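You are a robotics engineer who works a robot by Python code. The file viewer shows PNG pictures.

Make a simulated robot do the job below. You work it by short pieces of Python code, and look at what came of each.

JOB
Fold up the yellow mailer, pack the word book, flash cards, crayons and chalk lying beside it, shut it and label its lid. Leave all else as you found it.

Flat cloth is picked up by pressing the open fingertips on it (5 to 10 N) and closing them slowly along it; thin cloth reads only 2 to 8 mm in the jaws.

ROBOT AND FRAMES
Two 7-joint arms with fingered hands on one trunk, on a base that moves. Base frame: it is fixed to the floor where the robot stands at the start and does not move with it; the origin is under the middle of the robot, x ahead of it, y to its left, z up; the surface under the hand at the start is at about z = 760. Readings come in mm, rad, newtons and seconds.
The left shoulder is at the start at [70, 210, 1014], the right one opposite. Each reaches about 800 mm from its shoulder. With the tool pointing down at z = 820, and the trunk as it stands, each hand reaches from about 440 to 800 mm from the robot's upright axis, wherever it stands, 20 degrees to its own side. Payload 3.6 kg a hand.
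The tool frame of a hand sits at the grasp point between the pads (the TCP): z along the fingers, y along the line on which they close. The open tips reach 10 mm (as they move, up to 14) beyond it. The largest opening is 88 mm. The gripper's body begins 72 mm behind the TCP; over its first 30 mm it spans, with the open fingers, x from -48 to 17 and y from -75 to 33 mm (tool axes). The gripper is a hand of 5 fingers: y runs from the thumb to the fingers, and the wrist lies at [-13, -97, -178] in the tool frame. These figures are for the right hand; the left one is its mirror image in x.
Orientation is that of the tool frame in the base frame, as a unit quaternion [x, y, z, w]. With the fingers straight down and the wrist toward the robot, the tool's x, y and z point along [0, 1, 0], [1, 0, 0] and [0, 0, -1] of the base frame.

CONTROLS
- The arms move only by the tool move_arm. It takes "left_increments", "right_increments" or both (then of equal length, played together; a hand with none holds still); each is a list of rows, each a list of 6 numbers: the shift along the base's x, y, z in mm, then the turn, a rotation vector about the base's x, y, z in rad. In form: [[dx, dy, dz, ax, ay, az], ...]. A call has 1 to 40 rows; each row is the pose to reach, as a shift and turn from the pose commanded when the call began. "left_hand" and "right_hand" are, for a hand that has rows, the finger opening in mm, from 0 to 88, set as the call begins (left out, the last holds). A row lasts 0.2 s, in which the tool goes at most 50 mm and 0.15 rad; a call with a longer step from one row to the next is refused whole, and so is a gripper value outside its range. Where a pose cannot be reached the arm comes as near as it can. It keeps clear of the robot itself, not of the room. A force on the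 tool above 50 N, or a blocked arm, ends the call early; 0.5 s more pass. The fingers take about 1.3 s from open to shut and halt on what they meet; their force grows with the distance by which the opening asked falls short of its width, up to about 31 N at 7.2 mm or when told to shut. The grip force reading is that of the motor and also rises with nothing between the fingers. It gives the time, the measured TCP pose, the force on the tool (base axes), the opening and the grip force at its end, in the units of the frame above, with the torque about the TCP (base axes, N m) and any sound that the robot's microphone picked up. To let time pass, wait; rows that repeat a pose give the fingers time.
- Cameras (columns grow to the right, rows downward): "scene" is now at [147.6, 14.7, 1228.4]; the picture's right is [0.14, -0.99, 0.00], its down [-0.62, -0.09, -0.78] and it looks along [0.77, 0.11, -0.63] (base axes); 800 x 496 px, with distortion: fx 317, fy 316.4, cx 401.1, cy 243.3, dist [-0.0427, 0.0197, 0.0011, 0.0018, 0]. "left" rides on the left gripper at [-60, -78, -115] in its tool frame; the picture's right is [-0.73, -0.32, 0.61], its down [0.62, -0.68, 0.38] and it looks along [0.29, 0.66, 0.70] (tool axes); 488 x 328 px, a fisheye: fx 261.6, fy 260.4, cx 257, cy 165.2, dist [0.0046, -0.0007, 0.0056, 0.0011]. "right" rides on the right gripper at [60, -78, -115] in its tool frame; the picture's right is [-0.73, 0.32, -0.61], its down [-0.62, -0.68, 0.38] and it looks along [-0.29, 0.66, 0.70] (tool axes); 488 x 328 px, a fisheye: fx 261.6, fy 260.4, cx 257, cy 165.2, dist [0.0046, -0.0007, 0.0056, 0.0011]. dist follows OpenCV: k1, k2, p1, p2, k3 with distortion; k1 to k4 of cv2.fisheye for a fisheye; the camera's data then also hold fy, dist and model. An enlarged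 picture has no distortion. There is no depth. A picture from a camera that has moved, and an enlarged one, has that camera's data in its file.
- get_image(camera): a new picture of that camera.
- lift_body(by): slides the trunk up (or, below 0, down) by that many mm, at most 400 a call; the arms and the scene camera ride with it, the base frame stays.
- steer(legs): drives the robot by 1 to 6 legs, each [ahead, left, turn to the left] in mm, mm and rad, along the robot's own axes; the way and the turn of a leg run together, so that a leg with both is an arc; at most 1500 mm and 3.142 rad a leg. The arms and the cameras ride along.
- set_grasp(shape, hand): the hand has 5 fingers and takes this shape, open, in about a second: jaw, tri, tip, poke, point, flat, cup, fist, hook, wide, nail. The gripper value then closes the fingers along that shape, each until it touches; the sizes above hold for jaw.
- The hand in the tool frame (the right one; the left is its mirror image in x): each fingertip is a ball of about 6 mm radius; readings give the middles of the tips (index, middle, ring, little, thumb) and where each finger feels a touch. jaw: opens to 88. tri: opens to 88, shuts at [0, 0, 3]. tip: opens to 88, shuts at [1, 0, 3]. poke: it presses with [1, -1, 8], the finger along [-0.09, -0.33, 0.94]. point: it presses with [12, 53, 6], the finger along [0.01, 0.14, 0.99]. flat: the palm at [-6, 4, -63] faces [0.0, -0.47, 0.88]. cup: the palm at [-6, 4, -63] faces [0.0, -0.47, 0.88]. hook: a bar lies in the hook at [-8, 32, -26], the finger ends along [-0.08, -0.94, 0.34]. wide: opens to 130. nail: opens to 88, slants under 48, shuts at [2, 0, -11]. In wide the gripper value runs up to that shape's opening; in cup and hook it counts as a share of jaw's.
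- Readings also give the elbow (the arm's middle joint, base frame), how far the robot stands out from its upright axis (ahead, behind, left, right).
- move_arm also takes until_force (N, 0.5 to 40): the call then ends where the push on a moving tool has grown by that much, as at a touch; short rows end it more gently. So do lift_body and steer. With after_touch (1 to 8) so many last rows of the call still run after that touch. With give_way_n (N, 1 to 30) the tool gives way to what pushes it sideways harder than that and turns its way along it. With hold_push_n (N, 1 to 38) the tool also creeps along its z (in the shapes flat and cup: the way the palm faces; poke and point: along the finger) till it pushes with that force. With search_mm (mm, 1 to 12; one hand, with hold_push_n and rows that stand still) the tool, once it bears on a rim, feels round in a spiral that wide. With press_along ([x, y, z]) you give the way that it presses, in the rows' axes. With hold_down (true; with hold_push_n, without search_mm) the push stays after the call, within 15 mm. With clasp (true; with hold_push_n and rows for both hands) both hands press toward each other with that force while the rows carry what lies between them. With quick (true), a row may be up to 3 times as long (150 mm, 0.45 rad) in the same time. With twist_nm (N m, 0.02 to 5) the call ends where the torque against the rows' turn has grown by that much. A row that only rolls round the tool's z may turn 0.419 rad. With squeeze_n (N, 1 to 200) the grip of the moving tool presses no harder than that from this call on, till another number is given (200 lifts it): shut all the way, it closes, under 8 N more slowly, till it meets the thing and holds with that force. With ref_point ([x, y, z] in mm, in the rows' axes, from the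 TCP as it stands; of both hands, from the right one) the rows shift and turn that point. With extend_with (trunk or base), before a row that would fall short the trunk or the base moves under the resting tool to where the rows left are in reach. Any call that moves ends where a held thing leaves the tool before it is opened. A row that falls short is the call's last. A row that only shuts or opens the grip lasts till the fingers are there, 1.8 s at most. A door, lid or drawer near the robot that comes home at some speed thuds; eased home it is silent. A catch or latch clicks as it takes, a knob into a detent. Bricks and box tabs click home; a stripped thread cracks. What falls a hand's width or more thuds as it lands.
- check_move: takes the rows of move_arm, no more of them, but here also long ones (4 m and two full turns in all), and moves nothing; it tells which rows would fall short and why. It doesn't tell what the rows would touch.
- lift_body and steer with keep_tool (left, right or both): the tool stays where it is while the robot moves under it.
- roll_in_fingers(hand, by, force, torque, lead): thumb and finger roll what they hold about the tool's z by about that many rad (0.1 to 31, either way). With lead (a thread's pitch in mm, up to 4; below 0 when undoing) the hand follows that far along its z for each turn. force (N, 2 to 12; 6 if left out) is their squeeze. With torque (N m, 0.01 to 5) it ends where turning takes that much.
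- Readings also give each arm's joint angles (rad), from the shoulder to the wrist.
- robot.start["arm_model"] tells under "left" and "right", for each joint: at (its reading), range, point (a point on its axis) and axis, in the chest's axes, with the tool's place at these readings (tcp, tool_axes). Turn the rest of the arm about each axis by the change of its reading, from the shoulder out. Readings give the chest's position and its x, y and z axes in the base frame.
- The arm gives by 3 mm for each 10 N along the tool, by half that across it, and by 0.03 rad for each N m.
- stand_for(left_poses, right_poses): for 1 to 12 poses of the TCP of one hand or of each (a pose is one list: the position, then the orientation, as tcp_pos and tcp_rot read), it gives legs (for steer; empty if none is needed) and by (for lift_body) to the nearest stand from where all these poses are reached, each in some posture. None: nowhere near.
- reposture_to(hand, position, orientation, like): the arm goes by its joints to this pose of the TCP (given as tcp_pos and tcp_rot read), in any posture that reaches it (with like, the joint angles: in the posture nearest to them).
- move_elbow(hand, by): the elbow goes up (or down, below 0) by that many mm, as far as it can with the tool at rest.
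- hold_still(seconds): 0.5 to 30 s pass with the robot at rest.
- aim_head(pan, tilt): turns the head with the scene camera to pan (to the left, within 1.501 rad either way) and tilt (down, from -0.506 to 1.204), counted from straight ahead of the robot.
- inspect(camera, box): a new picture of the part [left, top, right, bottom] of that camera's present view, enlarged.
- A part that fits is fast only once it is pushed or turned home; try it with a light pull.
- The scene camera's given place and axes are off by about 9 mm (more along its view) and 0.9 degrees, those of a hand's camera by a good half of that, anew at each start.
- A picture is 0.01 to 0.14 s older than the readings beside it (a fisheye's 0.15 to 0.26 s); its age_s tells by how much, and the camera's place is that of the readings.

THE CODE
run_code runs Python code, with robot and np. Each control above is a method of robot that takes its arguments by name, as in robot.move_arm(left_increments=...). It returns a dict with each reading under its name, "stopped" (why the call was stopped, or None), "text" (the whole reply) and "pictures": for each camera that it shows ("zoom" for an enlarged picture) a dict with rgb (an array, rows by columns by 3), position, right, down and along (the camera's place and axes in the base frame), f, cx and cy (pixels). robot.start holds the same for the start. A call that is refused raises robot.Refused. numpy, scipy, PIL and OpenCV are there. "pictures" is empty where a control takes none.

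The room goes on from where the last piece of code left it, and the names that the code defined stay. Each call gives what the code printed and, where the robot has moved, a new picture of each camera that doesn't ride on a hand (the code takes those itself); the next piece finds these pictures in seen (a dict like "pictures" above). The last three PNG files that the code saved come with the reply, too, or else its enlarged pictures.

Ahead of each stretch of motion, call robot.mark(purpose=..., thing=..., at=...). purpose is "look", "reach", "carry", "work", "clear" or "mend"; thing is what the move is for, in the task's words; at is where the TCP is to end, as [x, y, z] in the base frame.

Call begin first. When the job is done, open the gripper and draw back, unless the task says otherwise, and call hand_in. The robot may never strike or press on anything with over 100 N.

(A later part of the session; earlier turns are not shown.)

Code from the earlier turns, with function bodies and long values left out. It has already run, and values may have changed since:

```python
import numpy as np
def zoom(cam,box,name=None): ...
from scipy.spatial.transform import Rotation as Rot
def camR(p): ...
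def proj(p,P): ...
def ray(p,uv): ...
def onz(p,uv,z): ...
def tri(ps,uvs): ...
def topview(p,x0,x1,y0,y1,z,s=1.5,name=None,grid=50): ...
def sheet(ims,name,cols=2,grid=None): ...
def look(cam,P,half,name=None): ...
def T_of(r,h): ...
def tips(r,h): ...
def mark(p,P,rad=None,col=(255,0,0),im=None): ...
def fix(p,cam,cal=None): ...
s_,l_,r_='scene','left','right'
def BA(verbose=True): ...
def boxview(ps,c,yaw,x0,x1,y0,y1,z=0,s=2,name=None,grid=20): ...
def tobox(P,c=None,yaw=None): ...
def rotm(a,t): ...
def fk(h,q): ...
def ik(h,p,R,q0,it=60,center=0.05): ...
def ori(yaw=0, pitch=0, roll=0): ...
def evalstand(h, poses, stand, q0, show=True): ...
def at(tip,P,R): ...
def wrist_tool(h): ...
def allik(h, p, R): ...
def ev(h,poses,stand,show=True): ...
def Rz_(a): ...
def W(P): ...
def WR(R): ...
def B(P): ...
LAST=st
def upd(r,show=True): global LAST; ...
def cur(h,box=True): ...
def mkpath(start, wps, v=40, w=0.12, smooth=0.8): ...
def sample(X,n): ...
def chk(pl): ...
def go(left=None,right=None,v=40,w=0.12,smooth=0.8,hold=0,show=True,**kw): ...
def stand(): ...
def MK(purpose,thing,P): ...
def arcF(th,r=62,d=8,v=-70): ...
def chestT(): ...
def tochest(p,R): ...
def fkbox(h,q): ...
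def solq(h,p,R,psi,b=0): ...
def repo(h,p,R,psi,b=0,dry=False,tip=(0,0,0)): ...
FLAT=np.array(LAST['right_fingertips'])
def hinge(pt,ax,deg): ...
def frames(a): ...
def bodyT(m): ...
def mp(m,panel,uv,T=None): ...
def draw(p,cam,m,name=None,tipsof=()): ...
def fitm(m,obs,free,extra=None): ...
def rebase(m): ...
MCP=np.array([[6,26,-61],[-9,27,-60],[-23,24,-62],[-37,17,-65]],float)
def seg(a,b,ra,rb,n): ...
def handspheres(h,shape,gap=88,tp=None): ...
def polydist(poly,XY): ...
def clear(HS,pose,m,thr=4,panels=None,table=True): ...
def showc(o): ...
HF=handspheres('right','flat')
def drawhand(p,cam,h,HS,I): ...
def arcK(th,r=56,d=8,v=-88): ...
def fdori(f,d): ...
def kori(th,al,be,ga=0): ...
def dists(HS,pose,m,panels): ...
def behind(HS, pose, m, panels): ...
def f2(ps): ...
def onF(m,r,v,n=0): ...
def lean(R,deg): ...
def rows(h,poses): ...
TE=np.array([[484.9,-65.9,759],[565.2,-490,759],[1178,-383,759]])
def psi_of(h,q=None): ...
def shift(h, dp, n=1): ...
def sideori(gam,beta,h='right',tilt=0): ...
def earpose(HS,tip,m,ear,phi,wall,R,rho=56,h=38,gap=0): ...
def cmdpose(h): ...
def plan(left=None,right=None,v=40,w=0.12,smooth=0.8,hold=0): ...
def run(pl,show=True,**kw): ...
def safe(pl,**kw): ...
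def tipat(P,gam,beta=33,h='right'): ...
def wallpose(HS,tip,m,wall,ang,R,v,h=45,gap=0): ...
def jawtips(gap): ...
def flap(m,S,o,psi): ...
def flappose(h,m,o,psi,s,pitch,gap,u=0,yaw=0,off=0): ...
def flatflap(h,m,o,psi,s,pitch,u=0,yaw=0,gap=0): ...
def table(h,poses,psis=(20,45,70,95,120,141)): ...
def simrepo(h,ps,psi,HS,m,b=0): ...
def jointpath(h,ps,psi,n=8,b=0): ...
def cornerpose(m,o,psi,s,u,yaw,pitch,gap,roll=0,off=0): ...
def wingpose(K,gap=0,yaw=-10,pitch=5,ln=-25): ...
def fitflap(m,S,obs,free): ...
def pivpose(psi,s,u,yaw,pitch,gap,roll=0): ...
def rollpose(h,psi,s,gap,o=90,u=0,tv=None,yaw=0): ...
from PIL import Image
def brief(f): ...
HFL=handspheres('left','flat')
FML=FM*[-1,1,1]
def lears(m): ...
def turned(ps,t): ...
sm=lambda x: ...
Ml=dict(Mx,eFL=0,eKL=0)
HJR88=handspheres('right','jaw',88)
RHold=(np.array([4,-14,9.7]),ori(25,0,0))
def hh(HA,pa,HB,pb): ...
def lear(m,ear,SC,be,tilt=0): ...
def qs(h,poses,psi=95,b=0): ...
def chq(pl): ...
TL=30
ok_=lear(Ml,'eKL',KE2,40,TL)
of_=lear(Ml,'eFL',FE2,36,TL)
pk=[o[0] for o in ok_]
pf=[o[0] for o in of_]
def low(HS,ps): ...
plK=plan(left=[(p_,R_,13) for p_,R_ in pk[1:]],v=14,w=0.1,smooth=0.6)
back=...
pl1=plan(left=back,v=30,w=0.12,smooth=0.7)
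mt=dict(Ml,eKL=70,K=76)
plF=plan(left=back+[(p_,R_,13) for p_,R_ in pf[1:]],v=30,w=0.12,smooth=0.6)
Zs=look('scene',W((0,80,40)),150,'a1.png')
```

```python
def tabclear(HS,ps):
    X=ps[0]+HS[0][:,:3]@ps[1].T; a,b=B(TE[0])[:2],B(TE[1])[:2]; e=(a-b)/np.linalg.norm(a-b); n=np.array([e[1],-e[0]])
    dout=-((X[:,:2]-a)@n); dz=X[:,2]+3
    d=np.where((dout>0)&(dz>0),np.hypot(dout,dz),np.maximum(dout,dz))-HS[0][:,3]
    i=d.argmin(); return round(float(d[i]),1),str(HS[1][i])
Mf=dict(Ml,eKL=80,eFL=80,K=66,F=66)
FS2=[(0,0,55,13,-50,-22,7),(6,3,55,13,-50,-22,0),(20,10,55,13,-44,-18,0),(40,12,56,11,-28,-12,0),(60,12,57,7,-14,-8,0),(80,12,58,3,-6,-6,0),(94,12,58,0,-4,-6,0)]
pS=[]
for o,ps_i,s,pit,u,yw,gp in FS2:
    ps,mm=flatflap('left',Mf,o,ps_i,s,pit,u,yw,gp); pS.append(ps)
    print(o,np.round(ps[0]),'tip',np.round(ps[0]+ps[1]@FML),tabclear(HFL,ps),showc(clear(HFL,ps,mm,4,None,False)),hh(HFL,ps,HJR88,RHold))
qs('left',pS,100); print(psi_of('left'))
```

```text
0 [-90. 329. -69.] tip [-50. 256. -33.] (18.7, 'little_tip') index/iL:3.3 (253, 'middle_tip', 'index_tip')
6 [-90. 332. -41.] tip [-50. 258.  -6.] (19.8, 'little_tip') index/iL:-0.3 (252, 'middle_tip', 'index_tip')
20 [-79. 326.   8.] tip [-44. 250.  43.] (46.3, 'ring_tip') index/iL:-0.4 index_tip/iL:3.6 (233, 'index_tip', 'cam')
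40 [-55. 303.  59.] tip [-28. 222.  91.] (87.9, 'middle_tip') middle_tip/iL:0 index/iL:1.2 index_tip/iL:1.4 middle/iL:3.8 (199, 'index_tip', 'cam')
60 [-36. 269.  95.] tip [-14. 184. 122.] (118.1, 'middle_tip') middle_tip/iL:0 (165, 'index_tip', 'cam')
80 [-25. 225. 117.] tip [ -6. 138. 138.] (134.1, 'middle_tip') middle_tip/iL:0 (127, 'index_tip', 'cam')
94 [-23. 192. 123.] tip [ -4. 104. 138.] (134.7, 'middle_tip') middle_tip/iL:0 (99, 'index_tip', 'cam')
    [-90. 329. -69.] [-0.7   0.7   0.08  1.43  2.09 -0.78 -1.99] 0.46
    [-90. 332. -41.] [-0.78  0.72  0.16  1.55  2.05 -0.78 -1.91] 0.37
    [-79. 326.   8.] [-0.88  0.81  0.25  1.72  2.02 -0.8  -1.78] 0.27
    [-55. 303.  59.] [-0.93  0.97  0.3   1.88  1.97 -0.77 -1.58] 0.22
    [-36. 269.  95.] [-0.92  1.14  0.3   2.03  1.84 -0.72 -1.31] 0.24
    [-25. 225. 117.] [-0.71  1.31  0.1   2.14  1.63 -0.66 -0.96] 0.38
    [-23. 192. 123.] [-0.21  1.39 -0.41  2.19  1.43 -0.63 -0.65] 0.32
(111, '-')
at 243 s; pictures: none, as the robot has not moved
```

```python
R_=pS[0][1]
Rm=Rot.from_matrix([pf[-1][1],R_]).mean(weights=[0.6,0.4]).as_matrix()
wp=[(pf[4][0]+[4,14,4],pf[4][1],22),(at(FML,(-8,160,48),Rm)[0],Rm,32),(at(FML,(-60,285,38),R_)[0],R_,36),(at(FML,(-70,303,0),R_)[0],R_,30),(at(FML,(-66,296,-27),R_)[0],R_,24),(pS[0][0],R_,16)]
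plU=plan(left=wp,v=32,w=0.12,smooth=0.6)
print(len(plU['left']))
bad=False
for a in plU['left']:
    c1=clear(HFL,a,Mf,4,None,False); c1={k:v for k,v in c1.items() if k[1]!='eFL'}; t1=tabclear(HFL,a)
    print(np.round(a[0]+a[1]@FML),showc(c1),t1[0],end=' | ')
    if t1[0]<6 or (c1 and min(c1.values())<1): bad=True
if not bad:
    MK('reach','mailer left flap',pS[0][0])
    r=safe(plU)
    Zs=look('scene',W((0,130,30)),190,'a1.png')
    draw(Zs,s_,Mf,'a2.png',tipsof=('left',))
```

```text
22
[-61.  74.  40.]  34.1 | [-53.  87.  45.]  36.5 | [-43. 103.  50.]  40.0 | [-35. 117.  51.]  41.3 | [-28. 129.  51.]  40.6 | [-20. 141.  50.]  39.8 | [-12. 154.  49.]  39.1 | [-12. 167.  49.]  39.8 | [-19. 180.  50.]  42.8 | [-26. 194.  50.]  46.5 | [-32. 208.  50.]  47.1 | [-38. 224.  48.]  48.6 | [-44. 240.  46.]  51.0 | [-50. 257.  44.]  52.0 | [-56. 275.  40.]  53.8 | [-63. 291.  26.]  51.7 | [-68. 300.   1.]  48.1 | [-67. 297. -21.]  44.1 | [-62. 285. -29.]  36.6 | [-56. 271. -31.]  28.0 | [-51. 258. -33.]  20.4 | [-50. 256. -33.] index/iL:3 18.7 | t 247.9 stopped: None base [180.1, -302.2, 0.078] chest z 1253.3
  L box [-89.9 332.1 -66.7] ypr [-67.8  13.2   0. ] F [ 0.   0.8 -0.1] gap 0.0 grip 0.1 q [0.555, 1.23, -2.112, 1.443, 1.0, 0.75, -0.154]
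  R box [  5.5 -13.8   8.1] ypr [24.8  1.1 -0.4] F [-1.9 -3.4 19.3] gap 78.0 grip 0.1 q [0.609, 0.316, -1.401, 1.593, 0.257, -0.869, 0.668]
  > right_touch: [-, [-6.9, 53.6, 8.5], -, -, [3.0, -53.4, 6.8]]
  > left joints allow a turn about the tool's z of: [3.84, -1.92]
at 248 s; pictures: scene, a1.png, a2.png
```

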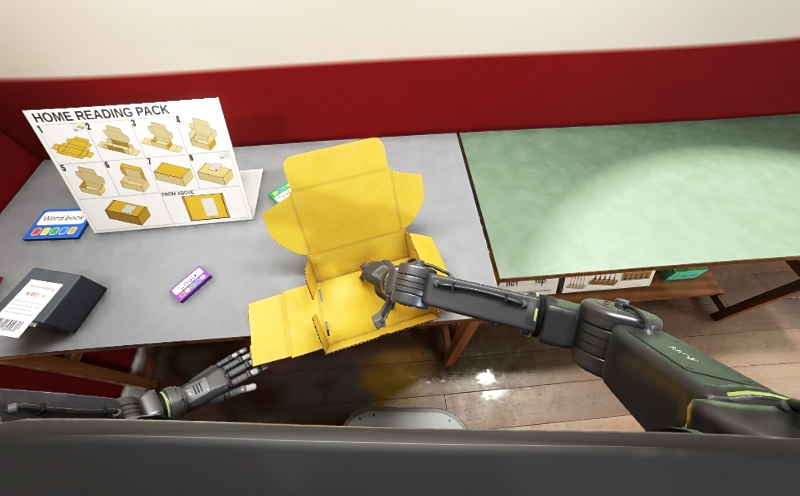

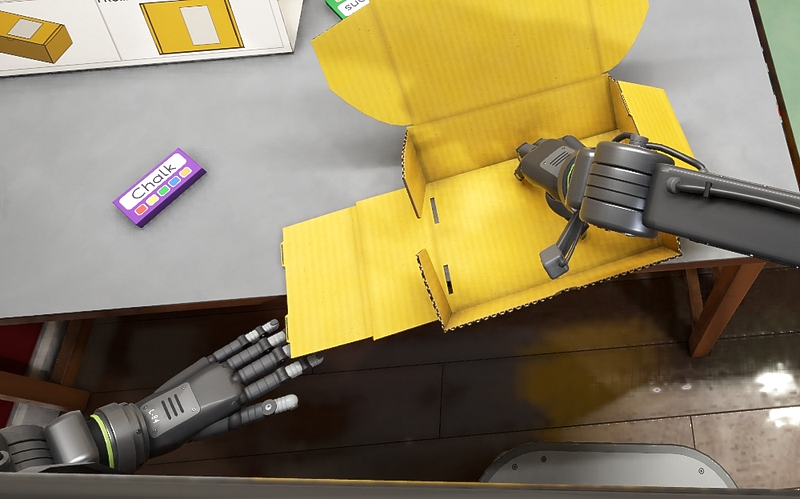

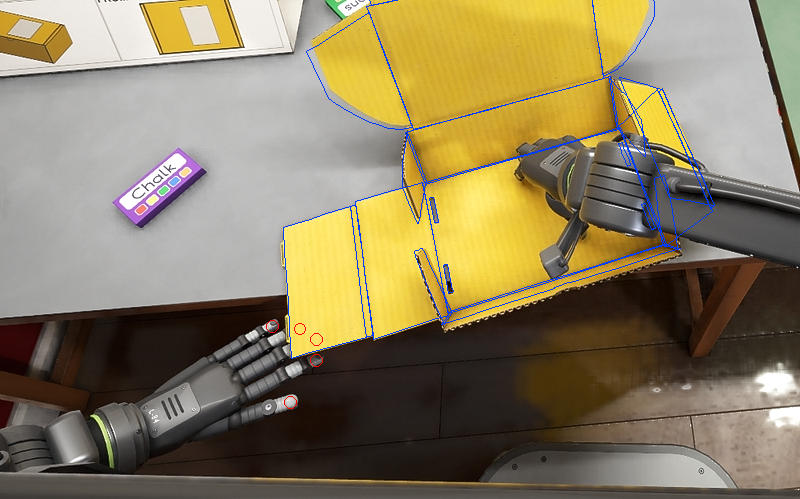

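```python
pS[-1]=flatflap('left',Mf,92,13,58,0,-4,-6,0)[0]
plS=plan(left=[(pS[1][0],pS[1][1],14),(pS[2][0],pS[2][1],18)]+[(a,b,26) for a,b in pS[3:]],v=24,w=0.1,smooth=0.6)
print(len(plS['left']))
MK('work','mailer left outer wall',pS[-1][0])
r=safe(plS)
Zs=look('scene',W((0,80,50)),170,'a1.png')
draw(Zs,s_,flap(Mf,'L',92,13),'a2.png',tipsof=('left',))
print(psi_of('left'))
```

```text
14
t 251.4 stopped: None base [180.1, -302.2, 0.078] chest z 1253.3
  L box [-22.8 192.4 121.6] ypr [-84.   -0.1   0. ] F [ 0.6  0.8 -0.3] gap 0.0 grip 0.0 q [0.84, 1.492, -1.553, 2.203, -1.693, 0.459, 2.555]
  R box [  5.7 -13.8   8.2] ypr [24.7  1.3 -0.5] F [-2.1 -2.8 19.6] gap 78.2 grip 0.1 q [0.607, 0.316, -1.401, 1.593, 0.253, -0.869, 0.67]
  > left_touch: [-, [6.1, 96.0, -15.8], -, -, -]
  > right_touch: [-, [-6.4, 52.6, 8.9], -, -, [3.4, -52.8, 7.7]]
  > left joints allow a turn about the tool's z of: [3.491, 0.0]
(111, '+')
at 252 s; pictures: scene, a1.png, a2.png
```

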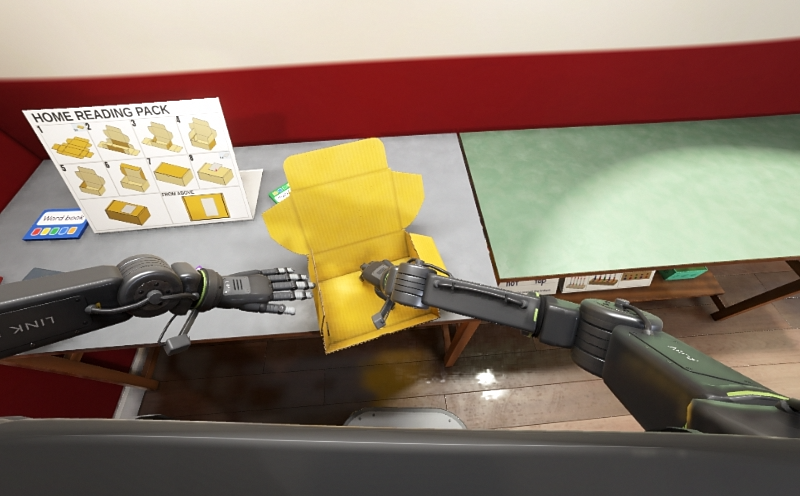

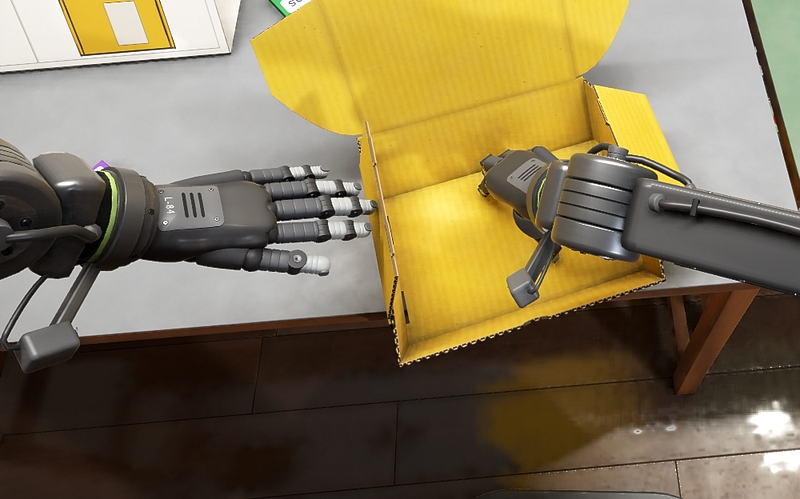

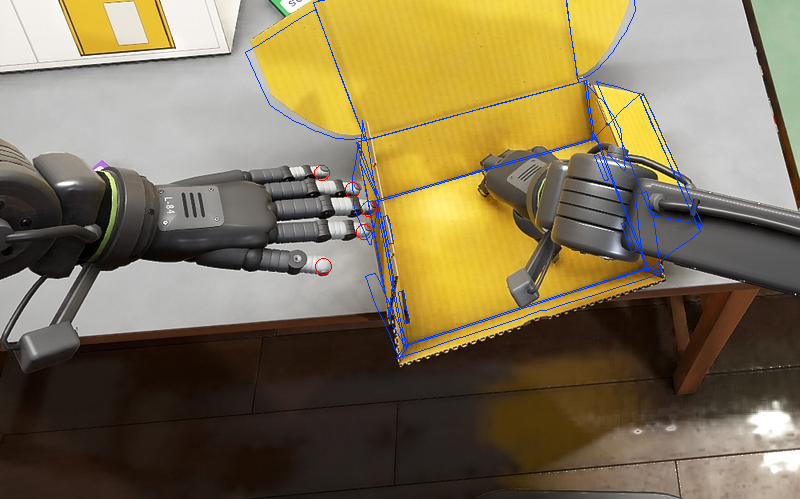

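```python
from PIL import ImageDraw
def overlay(p,cam,h,HS,scale=1,names=None):
    pf_=fix(p,cam); I=Image.fromarray(p['rgb']); I=I.resize((int(I.width*scale),int(I.height*scale)),Image.LANCZOS); D=ImageDraw.Draw(I)
    pp_,RR_=cur(h); X=W(pp_+HS[0][:,:3]@RR_.T)
    for x,rad,nm in zip(X,HS[0][:,3],HS[1]):
        if names and not any(n in nm for n in names): continue
        d=x-np.array(pf_['position']); d/=np.linalg.norm(d); e1=np.cross(d,[0.3,0.2,1]); e1/=np.linalg.norm(e1); e2=np.cross(d,e1)
        C=np.array([x+rad*(np.cos(t)*e1+np.sin(t)*e2) for t in np.linspace(0,6.283,20)])
        uv=proj(pf_,C)*scale
        if np.isfinite(uv).all(): D.line([tuple(a) for a in uv],fill=(255,0,0) if 'thumb' in nm else (0,255,0))
    return I
pl_=robot.get_image(camera='left')['pictures']['left']
overlay(pl_,l_,'left',HFL,2,('thumb','index','little','ring','middle')).save('a1.png')
Zh=look('scene',W(cur('left')[0]+[0,0,30]),110)
overlay(Zh,s_,'left',HFL,1.3,('thumb','index','little','ring','middle','palm')).save('a2.png')
print(LAST['left_fingertips'],MCP)
```

```text
[[-10.9, 80.9, -20.5], [8.5, 88.9, -17.5], [28.6, 81.9, -20.7], [46.4, 64.5, -31.8], [-34.2, 48.2, -38.5]] [[  6.  26. -61.]
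 [ -9.  27. -60.]
 [-23.  24. -62.]
 [-37.  17. -65.]]
at 254 s; pictures: a1.png, a2.png
```

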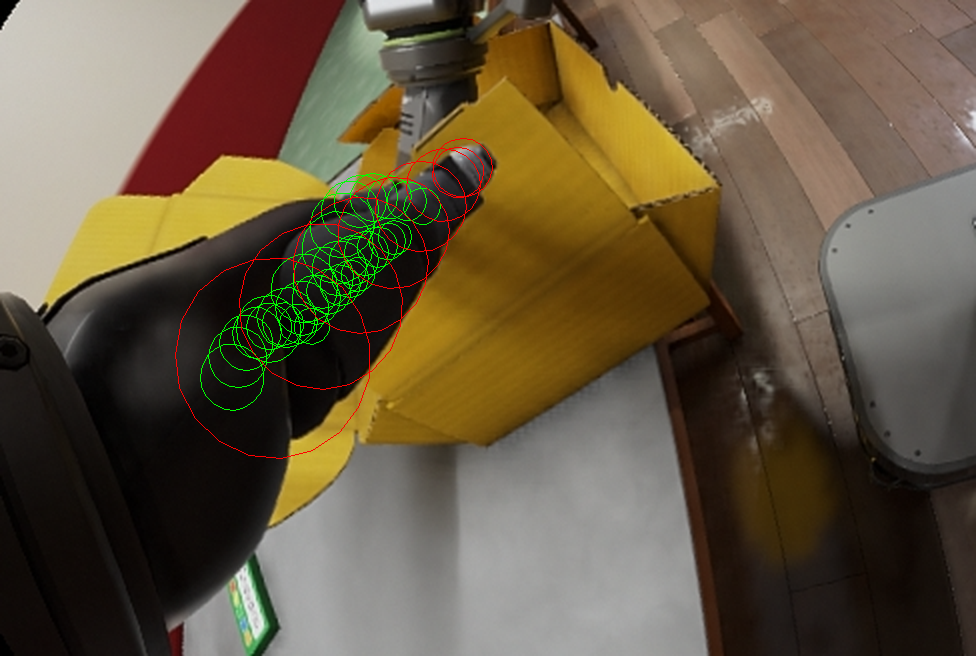

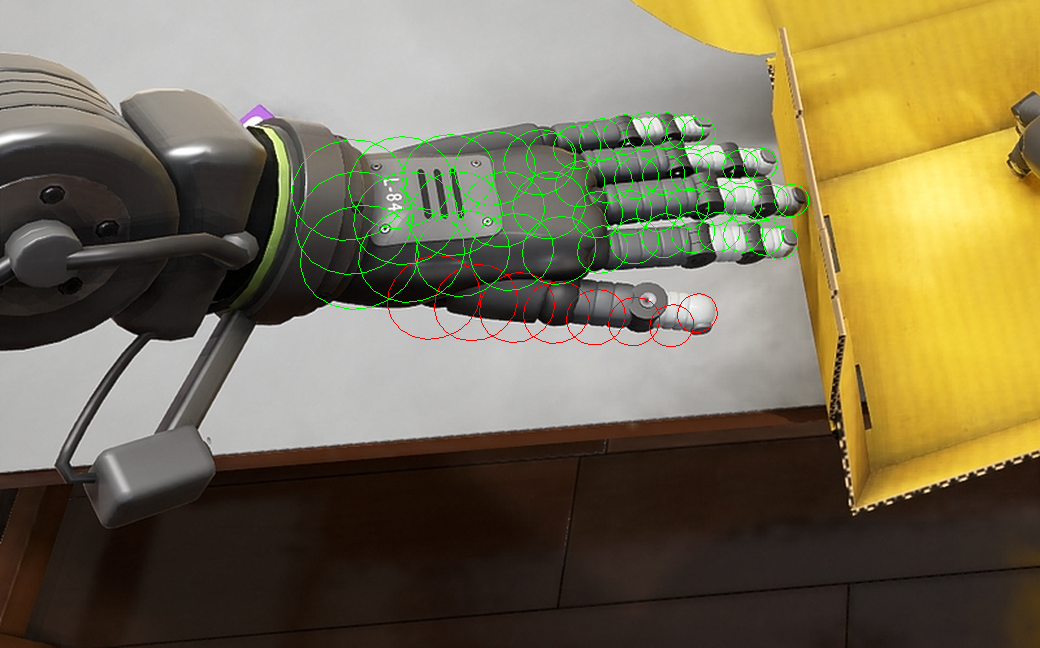

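```python
obs=[(s_,Zs,'base',(-40.5,111.75),(405,306)),(s_,Zs,'F',(-151.5,-116,-1.5),(665,279)),(s_,Zs,'F',(-151.5,116,-1.5),(402,366)),(s_,Zs,'K',(151.7,-116,-1.5),(586,79)),(s_,Zs,'K',(151.7,116,-1.5),(358,138)),(s_,Zs,'base',(76.5,-116),(593,138))]
Mf=fitm(Mf,obs[:5],['u','v','F','K'])
def under(HS,ps,name,v0):
    X=ps[0]+HS[0][:,:3]@ps[1].T; k=np.array([n.startswith(name) for n in HS[1]]); X=X[k]; rad=HS[0][k,3]
    o=np.argsort(X[:,1]); X=X[o]; rad=rad[o]; t=np.linspace(0,len(X)-1,200); Xi=np.stack([np.interp(t,range(len(X)),X[:,j]) for j in range(3)],1); ri=np.interp(t,range(len(X)),rad)
    d=np.abs(Xi[:,1]-v0); m_=d<ri
    if not m_.any(): return None
    z=Xi[m_,2]-np.sqrt(ri[m_]**2-d[m_]**2); i=z.argmin(); return np.array([Xi[m_][i,0],z[i]])
from scipy.optimize import fsolve
def earpress(uc,w,v0=123,yaw=-90,pitch=-2,over=13,dw=0):
    def mk(x):
        R=rotm(np.array([0,1.,0]),x[2])@ori(yaw,pitch,0); return at(FLAT[3]*[-1,1,1],(x[0],v0-over,x[1]),R)
    def f(x):
        ps=mk(x); a=under(HFL,ps,'index',v0); b=under(HFL,ps,'little',v0); return [(a[0]+b[0])/2-uc,a[1]-w-dw/2,b[1]-w+dw/2]
    x=fsolve(f,[uc+27,w,0],epsfcn=1e-4); return mk(x)
ps=earpress(0,68,120)
print(np.round(ps[0]),np.round(ps[1],2).tolist())
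for n in ('thumb','index','middle','ring','little'): print(n,under(HFL,ps,n,120))
print('tips',np.round(ps[0]+(FLAT*[-1,1,1])@ps[1].T))
for Fa in (64,70,76,82,86,90):
    print(Fa,np.round(mp(dict(Mf,F=Fa,eFL=82,u=0,v=0),'eFL',[(-149.5,116,-1.5),(-146.5,163,-1.5),(-133.5,187.7,-1.5),(-79.5,184,-1.5)]),1).tolist())
for o in (53,45,38): print(o,showc(clear(HFL,ps,flap(dict(Mf,F=89,K=89,eFL=88,eKL=88),'L',o,3),3)))
print(hh(HFL,ps,HJR88,RHold))
```

```text
{'u': 0.4, 'v': -1.3, 'F': 62.1, 'K': 63.7} res mm [ 0.1 -0.1  1.9  0.2 -1.4 -0.4 -0.1 -1.5 -0.6  1.3]
[-12. 172.  26.] [[0.99, 0.0, 0.14], [0.0, -1.0, 0.03], [0.14, -0.03, -0.99]]
thumb [-50.06  52.48]
index [-25.99  68.  ]
middle [-7.71 58.6 ]
ring [ 8.43 60.81]
little [25.99 68.  ]
tips [[-23.  90.  43.]
 [ -4.  82.  40.]
 [ 14.  89.  47.]
 [ 30. 107.  60.]
 [-50. 123.  59.]]
64 [[-108.1, 115.6, 64.3], [-64.9, 122.1, 82.0], [-37.2, 125.5, 81.1], [-16.8, 125.0, 30.9]]
70 [[-101.0, 115.6, 67.3], [-56.2, 122.1, 80.4], [-28.8, 125.5, 76.5], [-13.8, 125.0, 24.5]]
76 [[-93.7, 115.6, 69.5], [-47.8, 122.1, 77.8], [-20.9, 125.5, 71.1], [-11.4, 125.0, 17.8]]
82 [[-86.2, 115.6, 70.9], [-39.7, 122.1, 74.4], [-13.6, 125.5, 64.9], [-9.7, 125.0, 10.9]]
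86 [[-81.1, 115.6, 71.4], [-34.5, 122.1, 71.6], [-9.2, 125.5, 60.3], [-9.0, 125.0, 6.2]]
90 [[-76.0, 115.6, 71.5], [-29.5, 122.1, 68.5], [-5.0, 125.5, 55.5], [-8.7, 125.0, 1.5]]
53 thumb/iL:-15 palm/iL:-13.6 wrist/iL:-8 index/eFL:-3.2 little/eKL:-2.8 middle/eFL:-2.7 ring/eKL:-2.4 thumb_tip/eFL:-0.6 little_tip/eKL:0.9
45 index/eFL:-3.2 little/eKL:-2.8 middle/eFL:-2.7 ring/eKL:-2.4 thumb_tip/eFL:-0.6 little_tip/eKL:0.9 wrist/iL:1.3
38 index/eFL:-3.2 little/eKL:-2.8 middle/eFL:-2.7 ring/eKL:-2.4 thumb_tip/eFL:-0.6 little_tip/eKL:0.9
(70, 'ring_tip', 'index')
at 254 s; pictures: none, as the robot has not moved
```

```python
def flatS(h):
    S=[];N=[]; tp=np.array([[10.9,80.9,-20.5],[-9,89,-16.5],[-28.5,82,-20.5],[-46.4,64.5,-31.5],[34,48.2,-39]])
    for i,nm in enumerate(('index','middle','ring','little')):
        S.append(np.r_[tp[i],6.3]);N.append(nm+'_tip')
        for t in np.linspace(0,0.9,9): S.append(np.r_[MCP[i]+(tp[i]-MCP[i])*t,8.3-1.8*t]);N.append(nm)
    S.append(np.r_[tp[4],7]);N.append('thumb_tip'); tb=np.array([12,-25,-82.])
    for t in np.linspace(0,0.9,9): S.append(np.r_[tb+(tp[4]-tb)*t,14-7*t]);N.append('thumb')
    k=np.isin(HF[1],['palm','wrist','cam']); S=np.r_[np.array(S),HF[0][k]]; N=np.r_[N,HF[1][k]]
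    if h=='left': S[:,0]*=-1
    return S,N
HFL=flatS('left')
YW=-93
ps=earpress(0,68,120,YW)
for n in ('thumb','index','middle','ring','little'): print(n,under(HFL,ps,n,120))
print('tips',np.round(ps[0]+(FLAT*[-1,1,1])@ps[1].T).tolist(),np.round(ps[1],2).tolist())
p0,R0_=cur('left')
WP=[(at(FML,(0,116,172),R0_)[0],R0_,22),(at(FML,(12,112,150),ps[1])[0],ps[1],22)]
for uc,w,v0,sp in ((21,98,126,20),(21,83,125,10),(19,75,123,6),(12,87,125,8),(-10,89,125,12),(-21,86,125,8),(-19,77,123,6),(-8,72,121,6),(0,68,119,4)):
    a=earpress(uc,w,v0,YW); WP.append((a[0],a[1],sp))
plW=plan(left=WP,v=20,w=0.1,smooth=0.3); print(len(plW['left']))
chq(plW)
qs('left',[WP[0][:2],WP[3][:2],WP[-1][:2]],110,1);qs('left',[WP[0][:2],WP[3][:2],WP[-1][:2]],100,0)
print(min(hh(HFL,a,HJR88,RHold) for a in plW['left']))
```

```text
thumb [-51.27  74.93]
index [-26.74  68.  ]
middle [-8.82 68.95]
ring [ 8.26 68.8 ]
little [26.74 68.  ]
tips [[-29.0, 93.0, 57.0], [-10.0, 84.0, 51.0], [8.0, 90.0, 55.0], [27.0, 107.0, 65.0], [-51.0, 127.0, 77.0]] [[1.0, -0.05, -0.02], [-0.05, -1.0, 0.03], [-0.02, -0.03, -1.0]]
22
every row is in reach
    [-19. 204. 157.] [-0.43  1.61 -0.2   2.25 -1.52  0.49  2.46] 0.27
    [  5. 180.  53.] [ 0.98  1.24 -1.76  1.88 -1.4   0.48  2.15] 0.64
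    [-16. 174.  38.] [ 0.89  1.23 -1.72  1.9  -1.52  0.43  2.24] 0.61
    [-19. 204. 157.] [-0.62  1.42  0.09  2.25  1.53 -0.69 -0.68] 0.27
    [  5. 180.  53.] [ 0.48  1.22 -1.16  1.88  1.6  -0.65 -0.96] 0.64
    [-16. 174.  38.] [ 0.4   1.21 -1.14  1.9   1.51 -0.61 -0.9 ] 0.61
(71, 'middle_tip', 'index')
at 256 s; pictures: scene
```

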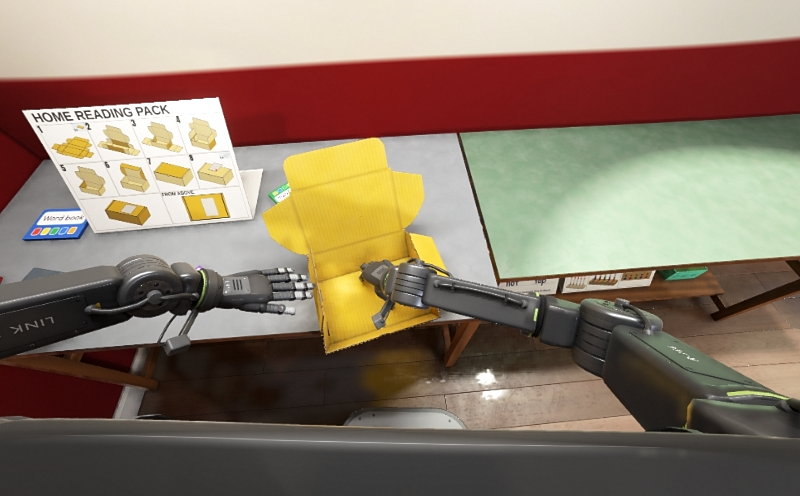

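```python
plW=plan(left=WP[:5],v=20,w=0.1,smooth=0.6); print(len(plW['left']))
MK('mend','mailer left ears',WP[4][0])
r=safe(plW)
Zs=look('scene',W((0,90,60)),120,'a1.png')
pl_=robot.get_image(camera='left')['pictures']['left']
draw(Zs,s_,flap(dict(Mf,K=81,eKL=85),'L',48,3),'a2.png',tipsof=('left',))
Image.fromarray(pl_['rgb']).resize((976,656),Image.LANCZOS).save('a3.png')
```

```text
12
t 258.9 stopped: None base [180.1, -302.2, 0.078] chest z 1252.1
  L box [  3.6 178.4  46.4] ypr [-92.9  -2.1  -1.1] F [ 0.1  0.3 -0.4] gap 0.0 grip 0.1 q [0.826, 1.239, -1.602, 1.88, -1.478, 0.506, 2.194]
  R box [  5.8 -13.3   8.5] ypr [24.8  1.4 -0.3] F [-1.7 -3.  20.1] gap 78.2 grip 0.0 q [0.609, 0.318, -1.401, 1.595, 0.255, -0.869, 0.668]
  > right_touch: [-, [-7.5, 52.8, 9.5], -, -, [2.6, -53.6, 6.9]]
  > left joints allow a turn about the tool's z of: [3.84, -0.175]
at 259 s; pictures: scene, a1.png, a2.png, a3.png
```

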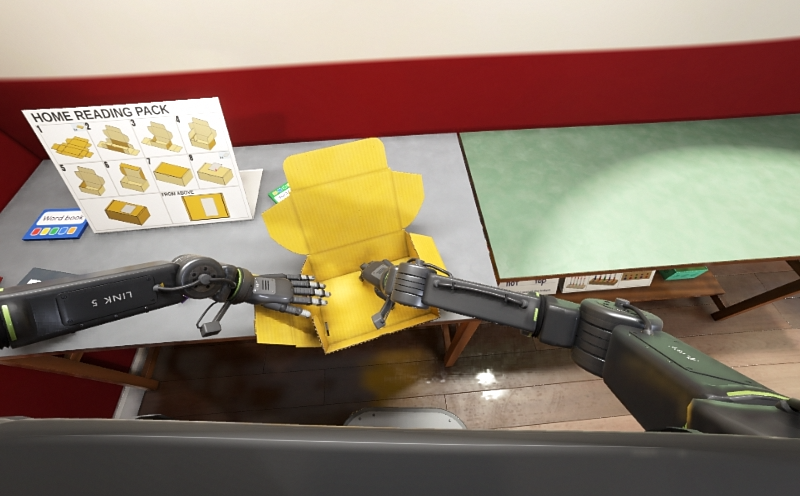

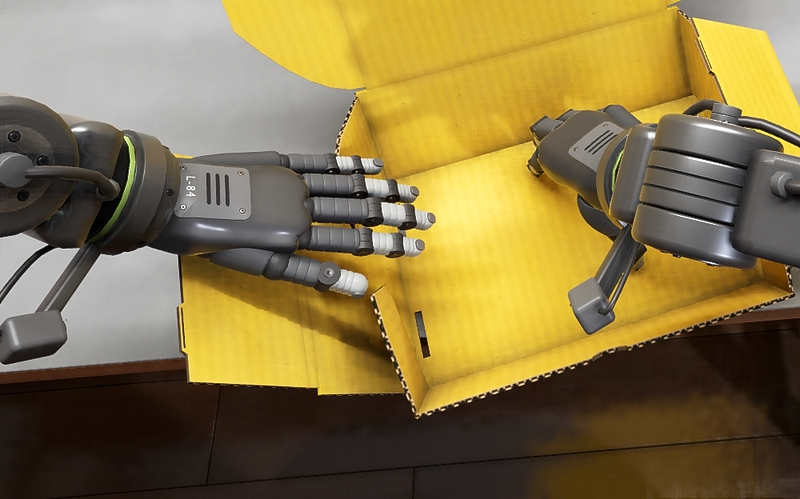

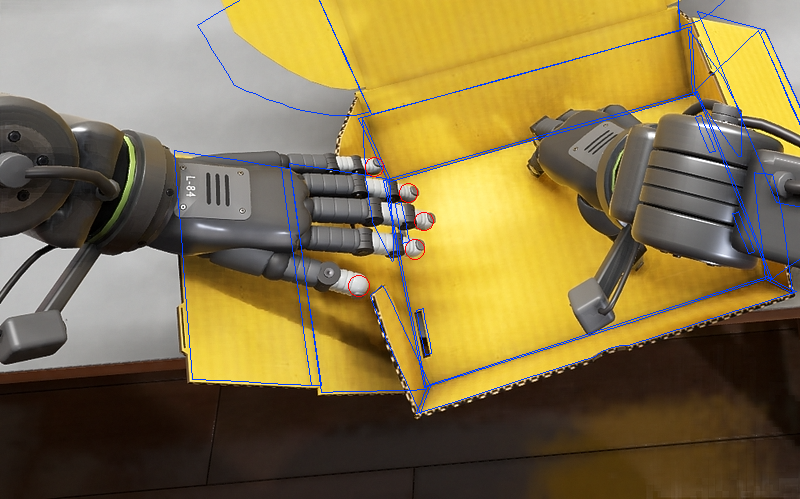

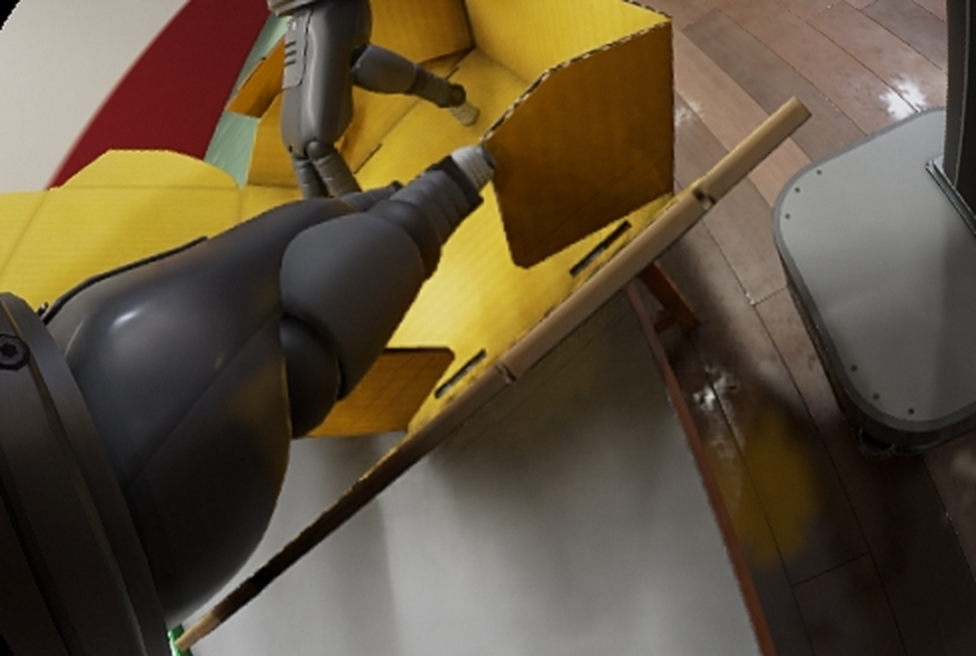

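```python
Zh=look('scene',W((45,125,70)),55,'a1.png')
obs=[(s_,Zs,'K',(151.7,116,-1.5),(357,92)),(s_,Zs,'K',(151.7,-116,-1.5),(677,9)),(s_,Zs,'F',(-151.5,116,-1.5),(418,416)),(s_,Zs,'F',(-151.5,-116,-1.5),(793,296)),
     (l_,pl_,'eKL',(81,187,-1.5),(454/2,350/2)),(l_,pl_,'eFL',(-80,186,-1.5),(521/2,268/2)),(s_,Zs,'eFL',(-133.5,187.7,-1.5),(372,297)),(s_,Zs,'iL',(-71,273.2),(188,383))]
Mw=fitm(flap(dict(Mf,eKL=65,eFL=85),'L',48,3),obs,['F','K','eKL','eFL','oL'])
draw(Zh,s_,Mw,'a2.png',tipsof=('left',))
draw(pl_,l_,Mw).resize((976,656)).save('a3.png')
print(showc(clear(HFL,cur('left'),Mw,6)))
```

```text
{'F': 61.2, 'K': 62.9, 'eKL': 76.9, 'eFL': 81.7, 'oL': 46.2} res mm [-0.6  1.5  2.7 -1.9 -0.2  1.3  2.6 -0.2 -0.8  0.2 -3.4  3.  -0.2 -0.  -0.1 -0.1]
little/eKL:-2.7 thumb_tip/eFL:1.7
at 261 s; pictures: a1.png, a2.png, a3.png
```

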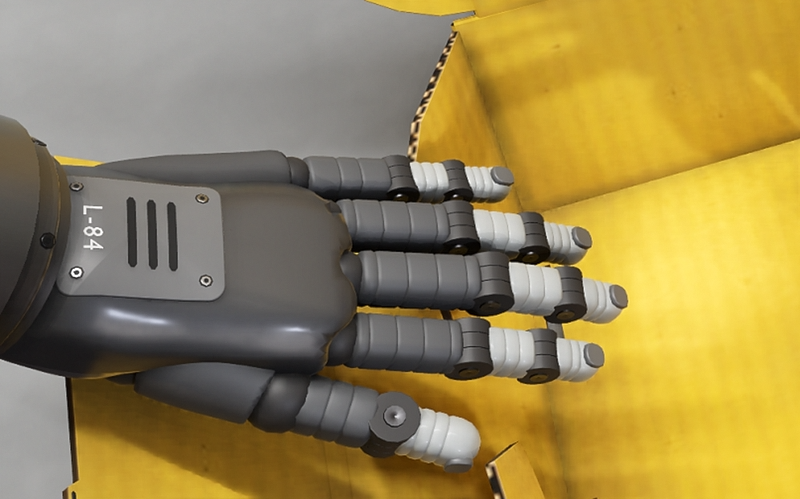

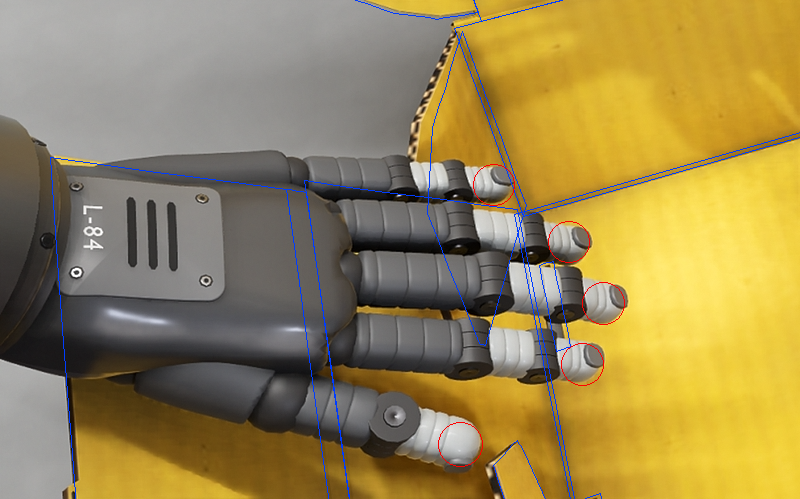

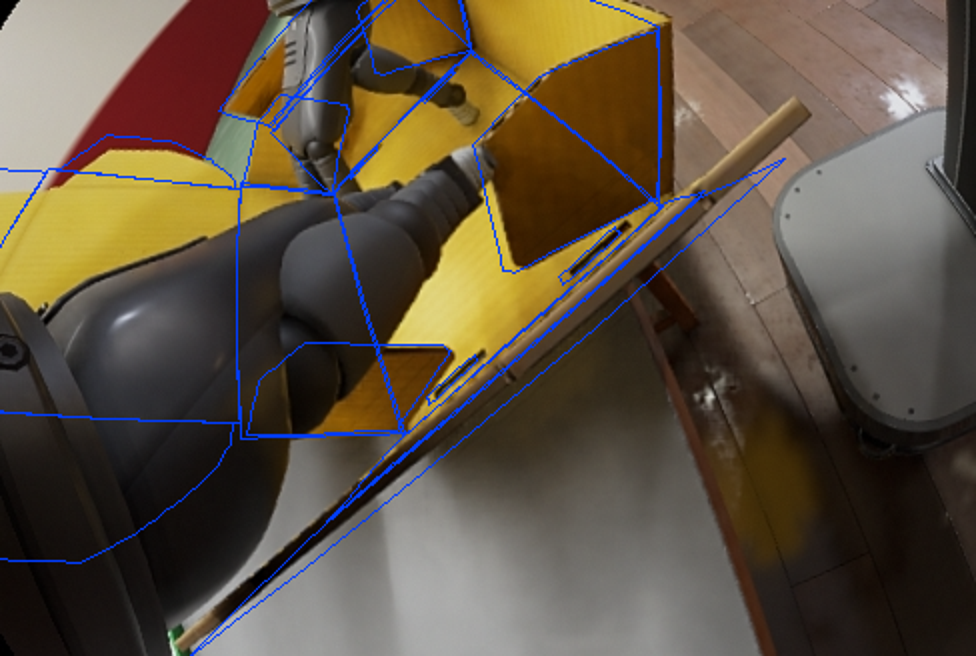

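```python
PT_=6
WP=[]
for uc,w,v0,sp in ((18,75,128,5),(15,71,124,4)):
    a=earpress(uc,w,v0,YW,PT_,14); WP.append((a[0],a[1],sp))
print(np.round(WP[-1][0]+(FLAT*[-1,1,1])@WP[-1][1].T).tolist())
plW=plan(left=WP,v=6,w=0.05,smooth=0.5); print(len(plW['left']))
r=safe(plW)
Zs=look('scene',W((0,90,60)),120,'a1.png')
pl_=robot.get_image(camera='left')['pictures']['left']
draw(Zs,s_,flap(dict(Mw,K=84,eKL=80),'L',40,3),'a2.png',tipsof=('left',))
Image.fromarray(pl_['rgb']).resize((976,656),Image.LANCZOS).save('a3.png')
```

```text
[[-14.0, 95.0, 63.0], [5.0, 85.0, 58.0], [23.0, 92.0, 62.0], [42.0, 110.0, 70.0], [-36.0, 131.0, 78.0]]
6
t 265.0 stopped: None base [180.1, -302.1, 0.08] chest z 1252.2
  L box [ -1.2 176.8  35.9] ypr [-93.1   6.2  -1. ] F [2.  4.1 4. ] gap 0.0 grip 0.1 q [0.672, 1.237, -1.497, 1.803, -1.082, 0.442, 1.747]
  R box [  6.  -13.1   8.5] ypr [25.   1.5 -0.4] F [-2.3 -3.1 20.2] gap 77.8 grip 0.1 q [0.607, 0.318, -1.401, 1.595, 0.253, -0.866, 0.668]
  > right_touch: [-, [-7.2, 52.3, 9.7], -, -, [3.9, -52.3, 7.4]]
  > left joints allow a turn about the tool's z of: [4.189, -0.175]
at 265 s; pictures: scene, a1.png, a2.png, a3.png
```

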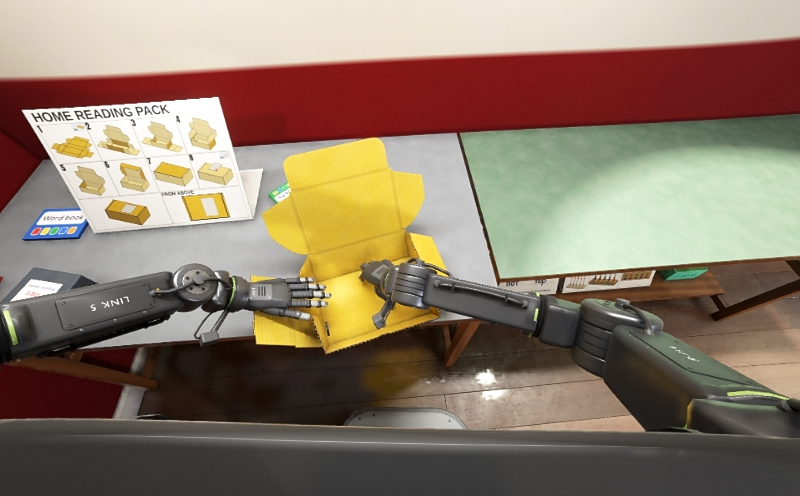

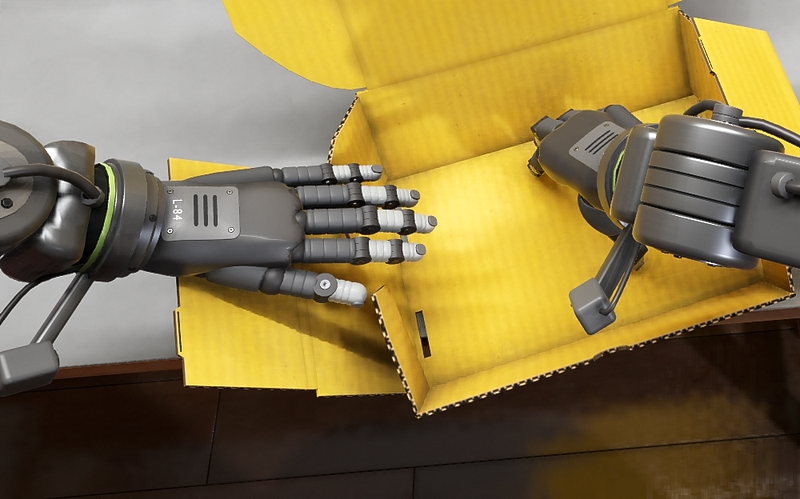

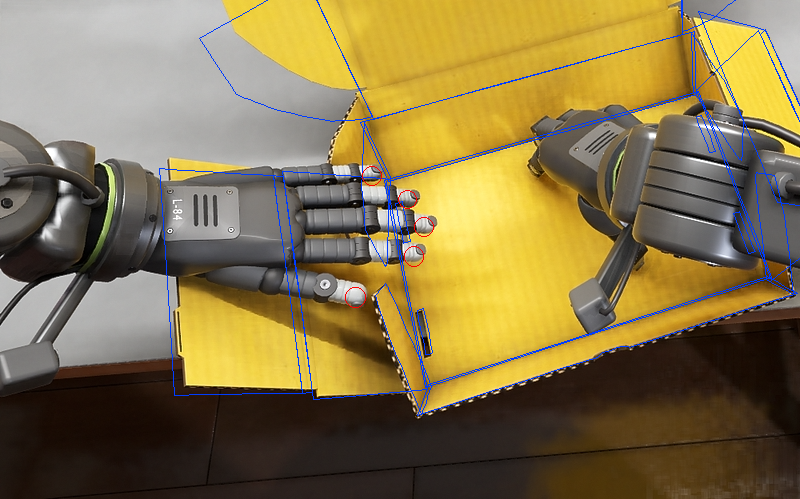

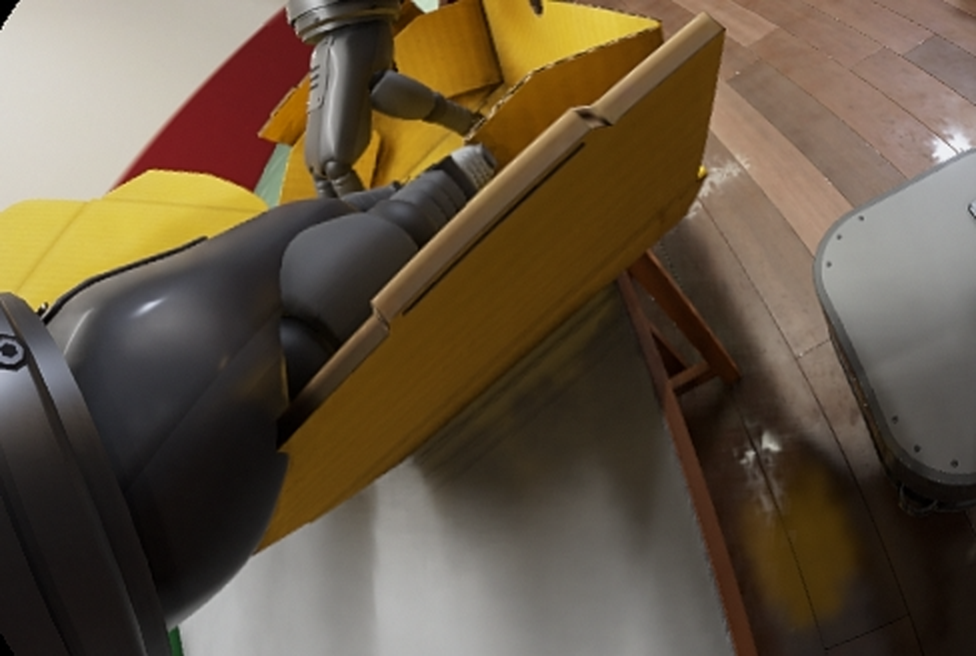

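```python
print(LAST['text'].split('\n')[1:12])
for st in (stand(),(-480,40,-10,489),(-480,80,-10,440)):
  print(np.round(st))
  for yaw in (-20,0,10):
    for ln in (-40,-20,0,20,40):
        ps=(np.array([0,122,80.]),lean(ori(yaw,0,0),ln))
        a=ev('left',[ps],st,False)
        print(' (%d,%d: %.2f %.2f)'%(yaw,ln,a[0,0],a[0,1]),end='')
    print()
print(np.round(lean(ori(0,0,0),20),2))
Zh=look('scene',W((45,135,75)),40,'a1.png')
Zr=look('right',W((45,130,70)),60,'a2.png')
```

```text
['left_tcp_pos: [505.2, -31.3, 797.7]', 'left_tcp_rot: [0.982, 0.179, 0.001, 0.055]', 'left_force: [0.2, 4.6, 4.0]', 'left_ft_torque: [-0.17, -0.02, 0.0]', 'left_finger_gap: 0.0', 'left_grip_force: 0.1', 'left_shape: flat', 'left_fingertips: [[-10.9, 80.9, -20.5], [8.6, 88.7, -16.5], [28.6, 81.9, -20.7], [46.4, 64.5, -31.8], [-34.2, 48.2, -38.5]]', 'left_joint angles: [0.672, 1.237, -1.497, 1.803, -1.082, 0.442, 1.747]', 'left_elbow: [290.4, 195.5, 1154.3]', 'right_tcp_pos: [588.0, -202.4, 770.3]']
[-408.   59.  -19.  490.]
 (-20,-40: 0.48 0.48) (-20,-20: 0.32 0.23) (-20,0: 0.25 -0.21) (-20,20: 0.17 0.07) (-20,40: 0.11 0.04)
 (0,-40: 0.36 0.35) (0,-20: 0.26 -0.12) (0,0: 0.13 0.05) (0,20: -0.05 -0.05) (0,40: -0.21 -0.21)
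 (10,-40: 0.32 0.28) (10,-20: 0.24 -0.16) (10,0: 0.04 0.04) (10,20: -0.06 -0.06) (10,40: -0.20 -0.20)
[-480   40  -10  489]
 (-20,-40: 0.79 0.65) (-20,-20: 0.62 0.41) (-20,0: 0.51 0.05) (-20,20: 0.19 0.12) (-20,40: 0.16 0.02)
 (0,-40: 0.62 0.42) (0,-20: 0.53 0.00) (0,0: 0.29 0.12) (0,20: 0.10 0.10) (0,40: -0.10 -0.10)
 (10,-40: 0.56 0.20) (10,-20: 0.43 -0.14) (10,0: 0.20 0.20) (10,20: 0.09 0.09) (10,40: -0.13 -0.13)
[-480   80  -10  440]
 (-20,-40: 0.64 0.64) (-20,-20: 0.51 0.36) (-20,0: 0.43 0.17) (-20,20: 0.17 0.17) (-20,40: -0.08 -0.08)
 (0,-40: 0.48 0.27) (0,-20: 0.43 0.03) (0,0: 0.24 0.24) (0,20: 0.10 0.10) (0,40: -0.15 -0.15)
 (10,-40: 0.43 0.04) (10,-20: 0.34 0.01) (10,0: 0.19 0.19) (10,20: 0.05 0.05) (10,40: -0.18 -0.18)
[[ 0.    1.    0.  ]
 [ 0.94  0.    0.34]
 [ 0.34  0.   -0.94]]
at 268 s; pictures: a1.png, a2.png
```

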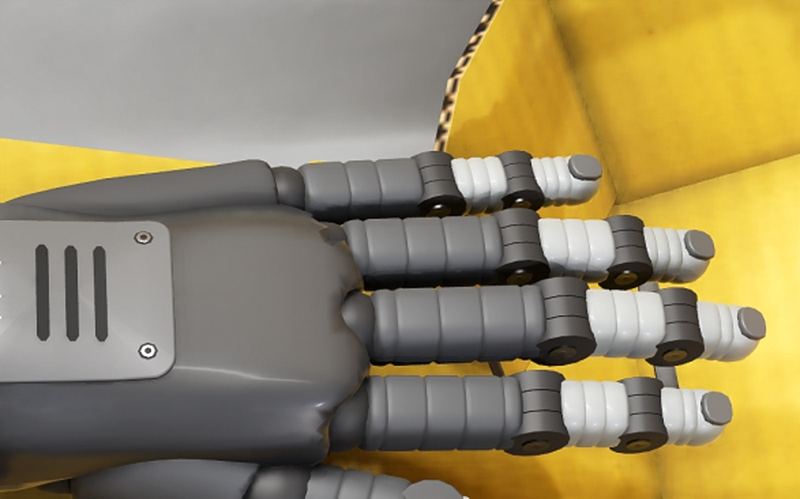

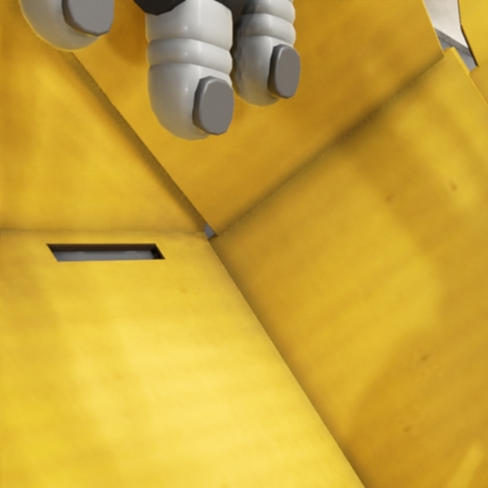

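```python
obs=[(s_,Zs,'iL',(-71,273.2),(184,386)),(s_,Zs,'iL',(71.5,273.2),(169,158)),(s_,Zs,'oL',(-78,194),(317,397)),(s_,Zs,'eKL',(146.5,163,-1.5),(331,140)),(s_,Zs,'K',(151.7,116,-1.5),(357,92)),(s_,Zs,'F',(-151.5,116,-1.5),(418,416)),(s_,Zs,'eFL',(-133.5,187.7,-1.5),(373,297)),(l_,pl_,'iL',(-71,273.2,-1.5),(715/2,20/2))]
Mw=fitm(dict(Mw),obs,['oL','eKL','K','F','eFL'])
fa=np.array([0,.88,.47]); fn=np.array([0,-.47,.88]); P0=np.array([6,4,-63.])
def an(ps,P):
    t=(np.array(P)-ps[0])@ps[1]-P0; return np.round([t@fa,-t[0],t@fn],1)
pc=cur('left')
for u in (-20,0,15,30,45): 
    P=mp(Mw,'iL',[(u,274,0)])[0]; print(np.round(P),'a,b,n',an(pc,P))
print(showc(clear(HFL,pc,Mw,4)))
print(np.round(mp(Mw,'eKL',[(149.5,116,-1.5),(146.5,163,-1.5),(142.3,171,-1.5),(133.5,187.7,-1.5)]),1).tolist())
draw(Zs,s_,Mw,'a2.png')
```

```text
{'oL': 45.0, 'eKL': 66.0, 'K': 61.4, 'F': 61.7, 'eFL': 81.6} res mm [ 1.  -0.5  0.1 -0.5  1.3 -1.4 -0.  -0.2 -0.1  0.4  0.1  0.6 -0.3 -0.7 -0.5  3.4]
[-20. 223. 112.] a,b,n [-44.1  28.2   3.9]
[  0. 223. 112.] a,b,n [-45.2   8.2   3.9]
[ 15. 223. 112.] a,b,n [-46.1  -6.8   4. ]
[ 30. 223. 112.] a,b,n [-46.9 -21.8   4. ]
[ 45. 223. 112.] a,b,n [-47.7 -36.7   4.1]
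thumb/iL:-3.2 thumb_tip/eFL:1.9 little/eKL:2.3 palm/iL:3.3
[[111.4, 114.4, 62.8], [72.3, 133.6, 80.7], [63.9, 136.8, 80.5], [46.3, 143.6, 80.1]]
at 268 s; pictures: a2.png
```

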